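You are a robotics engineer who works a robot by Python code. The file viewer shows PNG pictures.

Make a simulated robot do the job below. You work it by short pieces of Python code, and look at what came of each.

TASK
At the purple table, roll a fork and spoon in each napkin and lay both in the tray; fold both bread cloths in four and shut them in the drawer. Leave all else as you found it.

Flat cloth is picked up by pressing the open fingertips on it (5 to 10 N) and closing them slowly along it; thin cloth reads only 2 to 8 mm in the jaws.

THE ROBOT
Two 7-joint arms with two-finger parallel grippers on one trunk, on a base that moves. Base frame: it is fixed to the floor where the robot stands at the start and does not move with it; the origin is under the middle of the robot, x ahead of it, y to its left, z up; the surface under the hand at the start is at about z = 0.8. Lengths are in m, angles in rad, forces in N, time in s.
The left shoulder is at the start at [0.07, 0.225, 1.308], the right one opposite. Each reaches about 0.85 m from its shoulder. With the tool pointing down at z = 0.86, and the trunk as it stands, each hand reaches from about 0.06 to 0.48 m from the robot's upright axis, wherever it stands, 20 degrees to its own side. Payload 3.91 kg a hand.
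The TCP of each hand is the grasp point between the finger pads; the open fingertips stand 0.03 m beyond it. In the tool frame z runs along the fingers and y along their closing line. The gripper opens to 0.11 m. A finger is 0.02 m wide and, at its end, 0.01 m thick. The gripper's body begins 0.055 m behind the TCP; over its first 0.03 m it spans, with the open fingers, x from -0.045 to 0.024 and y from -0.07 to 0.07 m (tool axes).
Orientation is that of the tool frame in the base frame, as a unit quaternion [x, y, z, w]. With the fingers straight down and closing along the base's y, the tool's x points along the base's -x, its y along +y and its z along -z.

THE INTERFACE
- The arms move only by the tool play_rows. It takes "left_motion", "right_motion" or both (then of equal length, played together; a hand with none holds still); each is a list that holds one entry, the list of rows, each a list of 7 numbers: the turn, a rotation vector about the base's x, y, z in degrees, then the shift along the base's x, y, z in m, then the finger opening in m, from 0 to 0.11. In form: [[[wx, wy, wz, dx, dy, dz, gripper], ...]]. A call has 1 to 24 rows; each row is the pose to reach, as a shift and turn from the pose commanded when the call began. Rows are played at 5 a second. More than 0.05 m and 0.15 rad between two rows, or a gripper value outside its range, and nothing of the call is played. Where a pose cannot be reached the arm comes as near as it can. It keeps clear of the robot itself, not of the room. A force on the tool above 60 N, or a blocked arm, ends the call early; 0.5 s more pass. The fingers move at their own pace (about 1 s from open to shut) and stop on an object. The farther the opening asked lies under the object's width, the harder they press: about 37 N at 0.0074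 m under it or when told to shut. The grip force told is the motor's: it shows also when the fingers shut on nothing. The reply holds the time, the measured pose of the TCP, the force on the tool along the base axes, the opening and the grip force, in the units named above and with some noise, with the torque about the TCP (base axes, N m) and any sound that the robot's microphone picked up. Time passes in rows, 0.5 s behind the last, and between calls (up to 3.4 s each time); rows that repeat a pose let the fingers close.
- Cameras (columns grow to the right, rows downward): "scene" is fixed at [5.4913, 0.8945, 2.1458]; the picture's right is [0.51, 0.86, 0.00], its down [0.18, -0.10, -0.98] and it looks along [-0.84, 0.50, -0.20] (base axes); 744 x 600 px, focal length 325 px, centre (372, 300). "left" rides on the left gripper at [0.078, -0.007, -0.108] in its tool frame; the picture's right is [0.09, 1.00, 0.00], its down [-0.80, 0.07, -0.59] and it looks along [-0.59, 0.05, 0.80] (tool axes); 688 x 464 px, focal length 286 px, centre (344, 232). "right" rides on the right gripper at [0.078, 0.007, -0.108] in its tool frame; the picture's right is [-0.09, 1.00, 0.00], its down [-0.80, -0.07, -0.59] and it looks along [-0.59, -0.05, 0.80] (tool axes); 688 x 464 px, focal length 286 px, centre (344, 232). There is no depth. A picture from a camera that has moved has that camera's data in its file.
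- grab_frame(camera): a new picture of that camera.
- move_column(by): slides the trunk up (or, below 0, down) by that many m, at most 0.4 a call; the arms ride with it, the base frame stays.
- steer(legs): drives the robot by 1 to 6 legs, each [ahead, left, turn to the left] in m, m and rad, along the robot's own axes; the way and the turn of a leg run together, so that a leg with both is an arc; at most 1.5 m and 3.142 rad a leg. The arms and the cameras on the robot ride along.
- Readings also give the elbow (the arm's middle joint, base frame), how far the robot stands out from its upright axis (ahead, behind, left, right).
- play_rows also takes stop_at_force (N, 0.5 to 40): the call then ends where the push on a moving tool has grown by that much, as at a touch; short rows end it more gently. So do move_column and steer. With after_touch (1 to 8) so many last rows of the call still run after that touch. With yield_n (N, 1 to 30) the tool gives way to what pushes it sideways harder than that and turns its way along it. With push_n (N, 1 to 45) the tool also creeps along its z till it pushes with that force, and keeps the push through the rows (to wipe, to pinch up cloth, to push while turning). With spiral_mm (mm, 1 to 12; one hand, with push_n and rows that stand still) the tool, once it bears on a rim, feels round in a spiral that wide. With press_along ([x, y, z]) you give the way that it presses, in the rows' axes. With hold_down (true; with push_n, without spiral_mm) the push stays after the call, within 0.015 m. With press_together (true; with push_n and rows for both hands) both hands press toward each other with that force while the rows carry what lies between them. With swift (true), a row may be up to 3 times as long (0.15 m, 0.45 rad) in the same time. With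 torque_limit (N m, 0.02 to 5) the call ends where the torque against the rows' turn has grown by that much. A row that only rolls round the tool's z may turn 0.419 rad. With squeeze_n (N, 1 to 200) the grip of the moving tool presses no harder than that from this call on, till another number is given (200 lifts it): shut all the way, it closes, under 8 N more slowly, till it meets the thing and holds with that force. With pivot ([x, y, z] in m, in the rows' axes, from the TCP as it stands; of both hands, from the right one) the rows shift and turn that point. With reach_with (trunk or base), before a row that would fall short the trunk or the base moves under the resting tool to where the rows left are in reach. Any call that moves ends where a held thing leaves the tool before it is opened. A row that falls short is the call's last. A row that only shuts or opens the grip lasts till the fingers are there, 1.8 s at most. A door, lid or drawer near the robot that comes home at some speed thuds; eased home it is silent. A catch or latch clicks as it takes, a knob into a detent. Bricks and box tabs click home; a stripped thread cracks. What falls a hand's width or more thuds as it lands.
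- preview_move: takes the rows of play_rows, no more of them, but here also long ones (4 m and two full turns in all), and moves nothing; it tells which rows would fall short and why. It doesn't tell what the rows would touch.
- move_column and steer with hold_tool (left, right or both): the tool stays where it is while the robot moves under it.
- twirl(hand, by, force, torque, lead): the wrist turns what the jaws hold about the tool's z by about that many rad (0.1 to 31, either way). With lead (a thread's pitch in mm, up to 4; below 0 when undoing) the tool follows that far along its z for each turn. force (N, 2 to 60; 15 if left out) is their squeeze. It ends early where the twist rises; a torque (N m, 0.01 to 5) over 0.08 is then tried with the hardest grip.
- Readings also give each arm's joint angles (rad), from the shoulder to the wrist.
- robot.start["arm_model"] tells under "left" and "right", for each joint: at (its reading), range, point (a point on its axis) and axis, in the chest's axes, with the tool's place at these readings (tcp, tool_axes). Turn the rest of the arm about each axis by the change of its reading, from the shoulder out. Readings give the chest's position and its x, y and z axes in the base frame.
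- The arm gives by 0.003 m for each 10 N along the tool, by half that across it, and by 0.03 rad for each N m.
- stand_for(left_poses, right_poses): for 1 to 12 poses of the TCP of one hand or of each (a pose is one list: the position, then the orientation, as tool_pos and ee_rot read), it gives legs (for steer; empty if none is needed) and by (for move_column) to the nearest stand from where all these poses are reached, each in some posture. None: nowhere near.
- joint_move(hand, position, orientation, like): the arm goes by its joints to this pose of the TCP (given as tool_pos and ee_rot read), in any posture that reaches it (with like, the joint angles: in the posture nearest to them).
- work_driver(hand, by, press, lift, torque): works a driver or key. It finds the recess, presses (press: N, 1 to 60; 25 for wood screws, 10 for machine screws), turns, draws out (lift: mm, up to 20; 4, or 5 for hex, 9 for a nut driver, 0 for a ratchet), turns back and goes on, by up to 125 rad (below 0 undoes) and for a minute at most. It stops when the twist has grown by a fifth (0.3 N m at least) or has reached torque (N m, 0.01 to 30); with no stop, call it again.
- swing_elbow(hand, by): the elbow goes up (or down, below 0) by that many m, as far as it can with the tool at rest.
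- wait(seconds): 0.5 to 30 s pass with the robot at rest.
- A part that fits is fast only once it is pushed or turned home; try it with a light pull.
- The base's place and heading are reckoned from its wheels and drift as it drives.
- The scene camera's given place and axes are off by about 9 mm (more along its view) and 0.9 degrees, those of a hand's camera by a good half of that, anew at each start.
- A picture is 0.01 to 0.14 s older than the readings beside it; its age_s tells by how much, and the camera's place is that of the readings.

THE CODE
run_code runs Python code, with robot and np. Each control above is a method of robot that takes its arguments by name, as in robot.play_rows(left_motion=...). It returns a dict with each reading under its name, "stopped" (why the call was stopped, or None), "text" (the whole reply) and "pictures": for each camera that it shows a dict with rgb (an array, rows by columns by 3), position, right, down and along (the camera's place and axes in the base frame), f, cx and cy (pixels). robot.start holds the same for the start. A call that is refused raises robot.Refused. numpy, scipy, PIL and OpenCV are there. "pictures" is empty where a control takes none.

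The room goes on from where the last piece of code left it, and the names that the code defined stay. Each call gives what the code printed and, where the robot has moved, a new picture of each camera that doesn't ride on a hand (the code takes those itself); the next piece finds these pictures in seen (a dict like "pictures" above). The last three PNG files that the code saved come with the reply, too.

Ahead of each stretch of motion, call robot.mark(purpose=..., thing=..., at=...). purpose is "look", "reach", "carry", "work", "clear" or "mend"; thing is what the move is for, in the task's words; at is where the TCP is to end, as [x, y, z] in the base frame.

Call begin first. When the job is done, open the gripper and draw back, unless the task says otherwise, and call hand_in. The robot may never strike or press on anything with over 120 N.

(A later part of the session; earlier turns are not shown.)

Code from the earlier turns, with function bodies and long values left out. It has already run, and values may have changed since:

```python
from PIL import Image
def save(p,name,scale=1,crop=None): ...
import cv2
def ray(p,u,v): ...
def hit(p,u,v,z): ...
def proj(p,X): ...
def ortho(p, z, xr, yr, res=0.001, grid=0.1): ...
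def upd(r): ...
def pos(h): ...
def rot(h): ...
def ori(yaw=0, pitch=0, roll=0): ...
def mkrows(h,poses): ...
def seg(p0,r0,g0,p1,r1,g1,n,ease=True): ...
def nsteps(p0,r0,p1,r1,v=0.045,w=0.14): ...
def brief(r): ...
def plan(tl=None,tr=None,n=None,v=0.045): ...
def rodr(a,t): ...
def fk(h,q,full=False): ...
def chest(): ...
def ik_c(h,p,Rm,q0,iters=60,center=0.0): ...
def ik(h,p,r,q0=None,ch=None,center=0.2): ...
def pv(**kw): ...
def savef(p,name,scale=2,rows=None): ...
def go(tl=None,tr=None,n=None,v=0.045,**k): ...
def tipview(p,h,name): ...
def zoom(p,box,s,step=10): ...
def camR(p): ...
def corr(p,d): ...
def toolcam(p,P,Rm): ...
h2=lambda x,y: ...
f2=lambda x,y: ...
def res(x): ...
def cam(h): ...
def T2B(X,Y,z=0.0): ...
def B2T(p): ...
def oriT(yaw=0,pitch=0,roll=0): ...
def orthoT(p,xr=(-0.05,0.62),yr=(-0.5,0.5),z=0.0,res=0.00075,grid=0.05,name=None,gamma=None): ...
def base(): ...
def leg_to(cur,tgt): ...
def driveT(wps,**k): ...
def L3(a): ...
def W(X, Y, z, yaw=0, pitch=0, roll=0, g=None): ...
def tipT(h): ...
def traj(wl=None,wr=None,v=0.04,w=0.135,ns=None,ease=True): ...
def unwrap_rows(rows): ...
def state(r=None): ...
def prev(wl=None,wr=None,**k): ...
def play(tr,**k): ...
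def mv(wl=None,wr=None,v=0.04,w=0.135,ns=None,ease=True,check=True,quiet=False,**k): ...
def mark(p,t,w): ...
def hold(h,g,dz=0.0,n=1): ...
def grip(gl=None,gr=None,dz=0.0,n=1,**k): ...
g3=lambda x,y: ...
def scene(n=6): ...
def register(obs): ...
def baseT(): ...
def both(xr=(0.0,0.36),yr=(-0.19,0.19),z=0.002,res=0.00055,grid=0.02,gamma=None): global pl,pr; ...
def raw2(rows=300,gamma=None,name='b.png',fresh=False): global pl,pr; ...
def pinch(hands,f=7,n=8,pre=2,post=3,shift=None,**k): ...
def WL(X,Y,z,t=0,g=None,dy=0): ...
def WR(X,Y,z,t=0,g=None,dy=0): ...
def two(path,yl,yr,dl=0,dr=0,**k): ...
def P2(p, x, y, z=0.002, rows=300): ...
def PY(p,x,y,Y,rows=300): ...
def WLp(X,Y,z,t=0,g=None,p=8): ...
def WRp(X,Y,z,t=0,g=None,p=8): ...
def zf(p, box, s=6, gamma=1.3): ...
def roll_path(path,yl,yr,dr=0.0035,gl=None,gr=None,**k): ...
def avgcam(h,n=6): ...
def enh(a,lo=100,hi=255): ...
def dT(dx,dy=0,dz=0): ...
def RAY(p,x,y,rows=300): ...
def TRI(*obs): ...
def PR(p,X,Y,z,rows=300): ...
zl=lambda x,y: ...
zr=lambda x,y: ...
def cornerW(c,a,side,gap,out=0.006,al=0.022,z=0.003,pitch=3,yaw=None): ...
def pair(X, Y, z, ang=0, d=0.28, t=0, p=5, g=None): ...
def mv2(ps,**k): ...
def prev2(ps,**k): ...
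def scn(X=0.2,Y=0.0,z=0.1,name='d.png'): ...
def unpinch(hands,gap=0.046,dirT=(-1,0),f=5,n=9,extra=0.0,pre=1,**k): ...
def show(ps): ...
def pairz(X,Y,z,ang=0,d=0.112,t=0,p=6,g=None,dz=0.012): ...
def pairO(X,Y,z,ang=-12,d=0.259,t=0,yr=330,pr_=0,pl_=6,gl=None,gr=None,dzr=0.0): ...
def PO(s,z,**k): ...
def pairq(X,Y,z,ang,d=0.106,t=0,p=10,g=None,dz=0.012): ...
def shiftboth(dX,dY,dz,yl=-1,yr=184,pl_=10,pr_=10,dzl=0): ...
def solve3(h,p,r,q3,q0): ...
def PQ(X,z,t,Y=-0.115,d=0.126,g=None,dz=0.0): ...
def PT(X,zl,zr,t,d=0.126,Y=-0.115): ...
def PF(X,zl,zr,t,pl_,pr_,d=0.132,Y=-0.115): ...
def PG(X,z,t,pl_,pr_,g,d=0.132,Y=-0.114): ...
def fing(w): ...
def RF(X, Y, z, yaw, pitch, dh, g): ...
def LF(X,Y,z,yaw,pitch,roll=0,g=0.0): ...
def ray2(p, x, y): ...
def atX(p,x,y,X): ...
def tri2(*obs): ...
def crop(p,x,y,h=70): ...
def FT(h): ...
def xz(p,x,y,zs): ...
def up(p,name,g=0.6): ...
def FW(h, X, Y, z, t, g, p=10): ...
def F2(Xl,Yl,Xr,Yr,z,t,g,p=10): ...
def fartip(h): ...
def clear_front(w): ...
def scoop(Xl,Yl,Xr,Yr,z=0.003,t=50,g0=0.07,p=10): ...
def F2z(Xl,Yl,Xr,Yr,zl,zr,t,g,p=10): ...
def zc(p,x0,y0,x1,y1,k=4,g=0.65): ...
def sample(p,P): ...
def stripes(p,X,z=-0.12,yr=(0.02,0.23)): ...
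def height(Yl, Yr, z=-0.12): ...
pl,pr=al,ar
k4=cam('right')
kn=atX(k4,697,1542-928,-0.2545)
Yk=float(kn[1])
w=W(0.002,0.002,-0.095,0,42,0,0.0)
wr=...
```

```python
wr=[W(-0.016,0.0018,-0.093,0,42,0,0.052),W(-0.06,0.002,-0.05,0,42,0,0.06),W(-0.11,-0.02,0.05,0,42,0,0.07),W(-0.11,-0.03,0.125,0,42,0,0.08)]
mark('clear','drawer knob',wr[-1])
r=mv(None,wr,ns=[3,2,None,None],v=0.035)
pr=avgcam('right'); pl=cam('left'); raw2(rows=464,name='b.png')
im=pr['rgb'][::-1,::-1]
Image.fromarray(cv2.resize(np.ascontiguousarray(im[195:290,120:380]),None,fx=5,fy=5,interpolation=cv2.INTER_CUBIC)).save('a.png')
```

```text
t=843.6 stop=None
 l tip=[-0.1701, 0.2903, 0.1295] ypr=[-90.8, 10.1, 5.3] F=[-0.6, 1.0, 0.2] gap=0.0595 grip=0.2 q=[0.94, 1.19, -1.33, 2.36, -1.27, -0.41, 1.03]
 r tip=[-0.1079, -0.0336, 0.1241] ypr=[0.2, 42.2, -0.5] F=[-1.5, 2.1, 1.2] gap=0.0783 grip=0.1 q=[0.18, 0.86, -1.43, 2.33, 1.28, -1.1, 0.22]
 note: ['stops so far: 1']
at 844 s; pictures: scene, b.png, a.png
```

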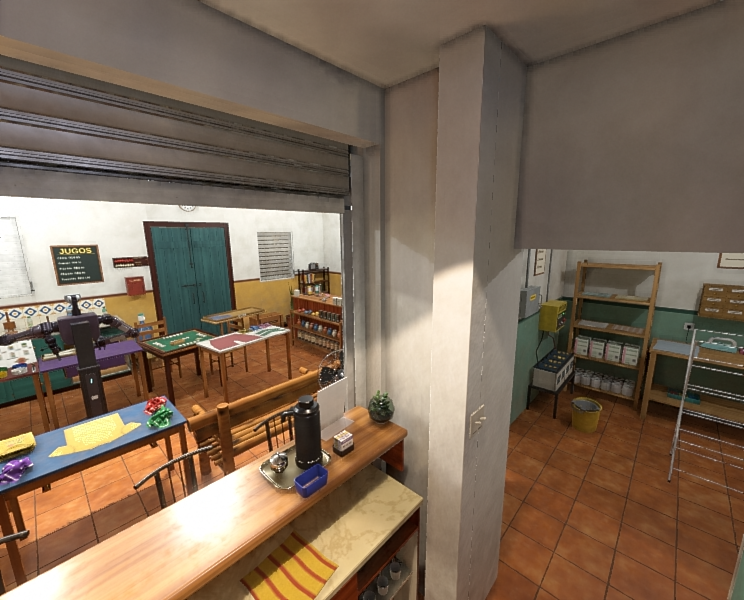

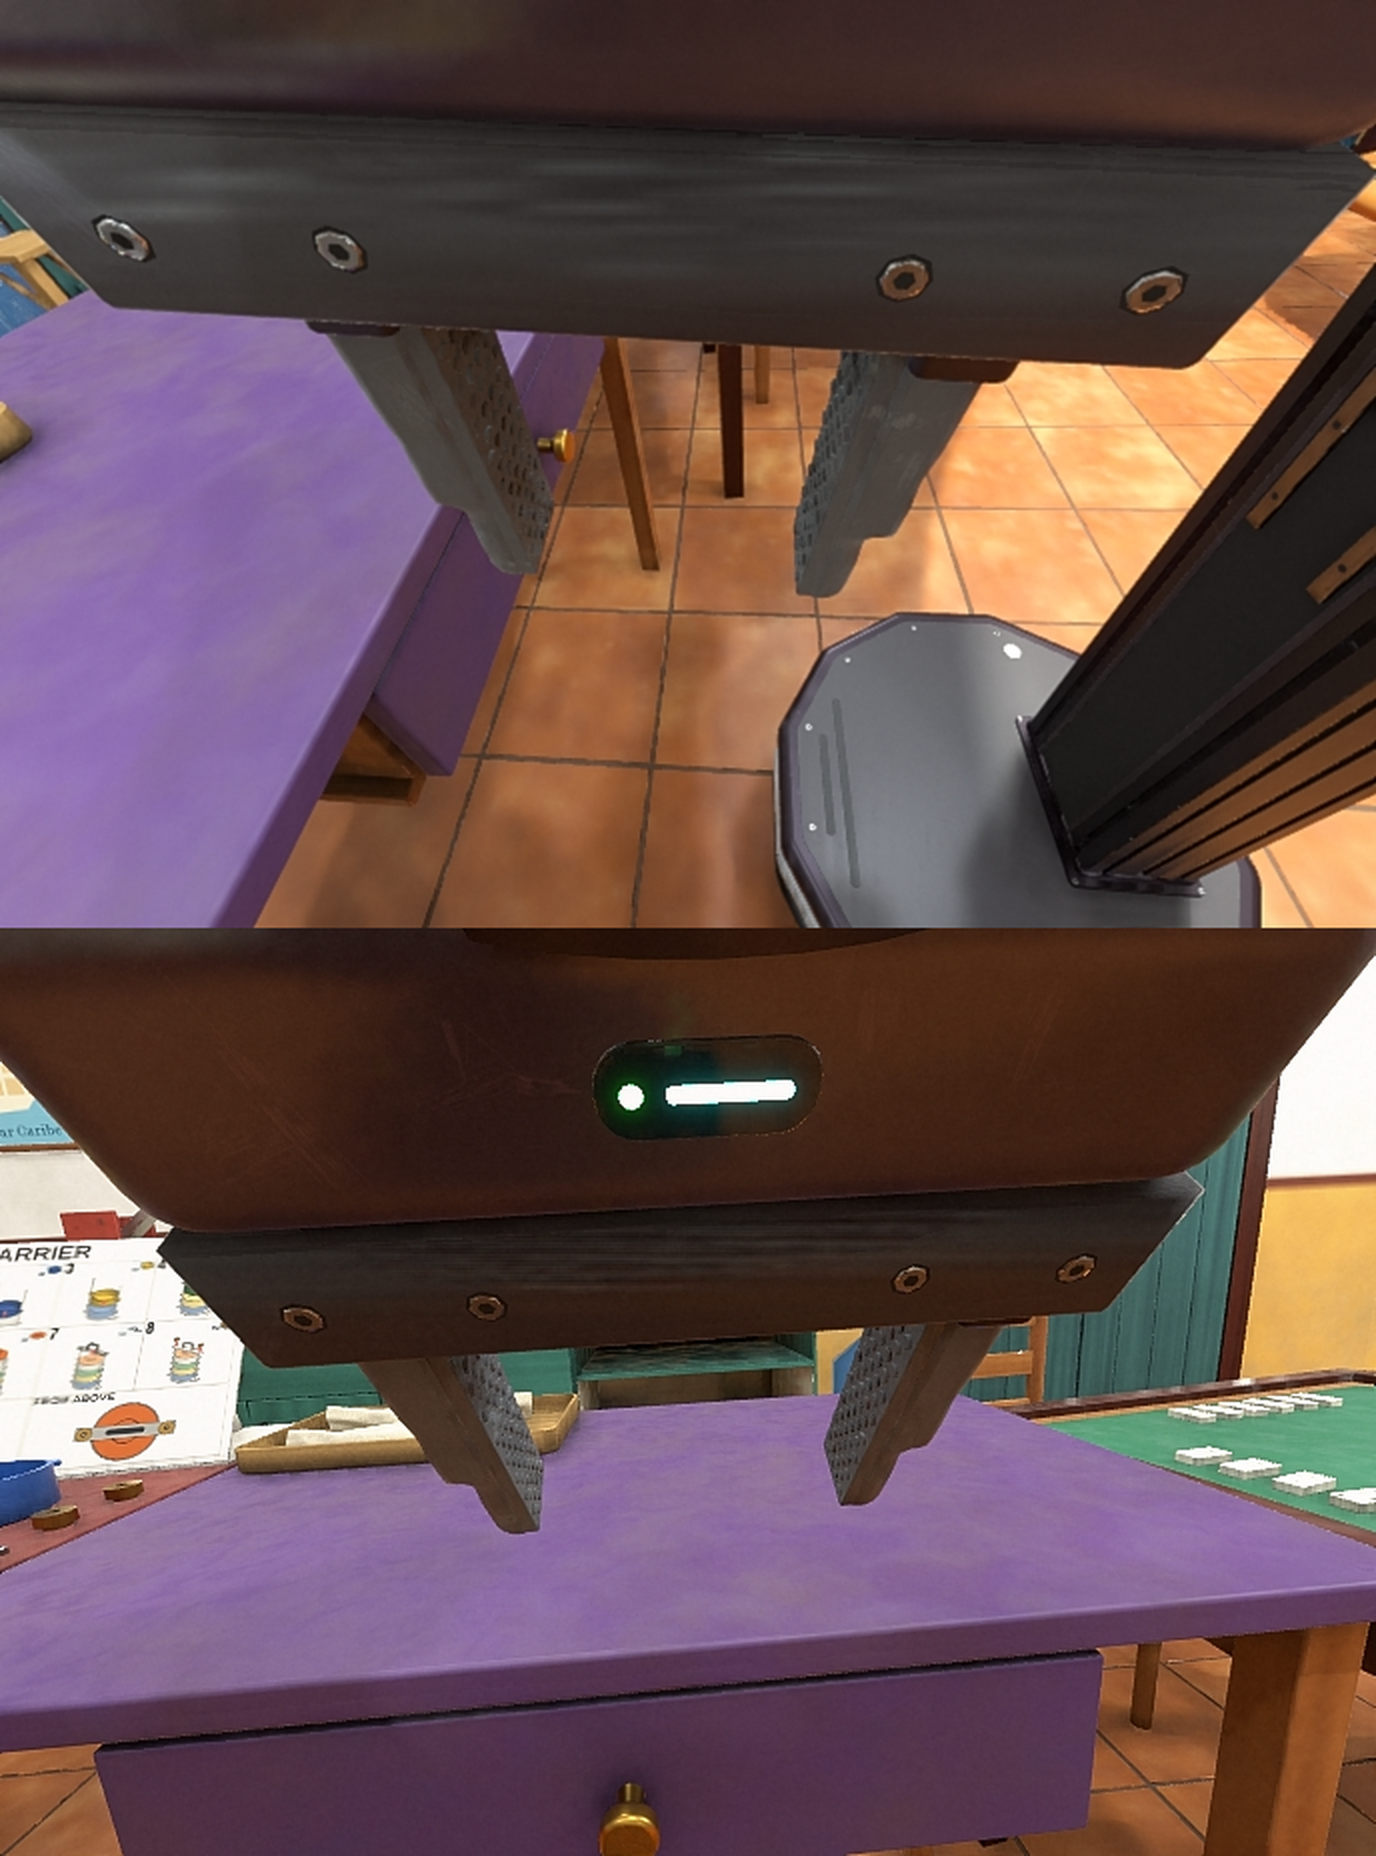

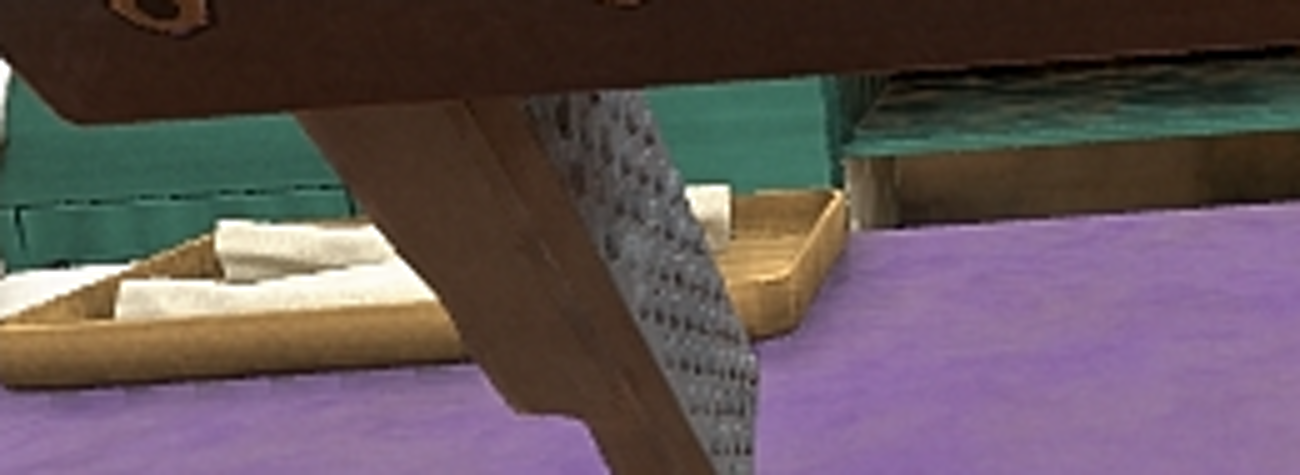

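Request:
hand_in()

```text
Handed in.
```

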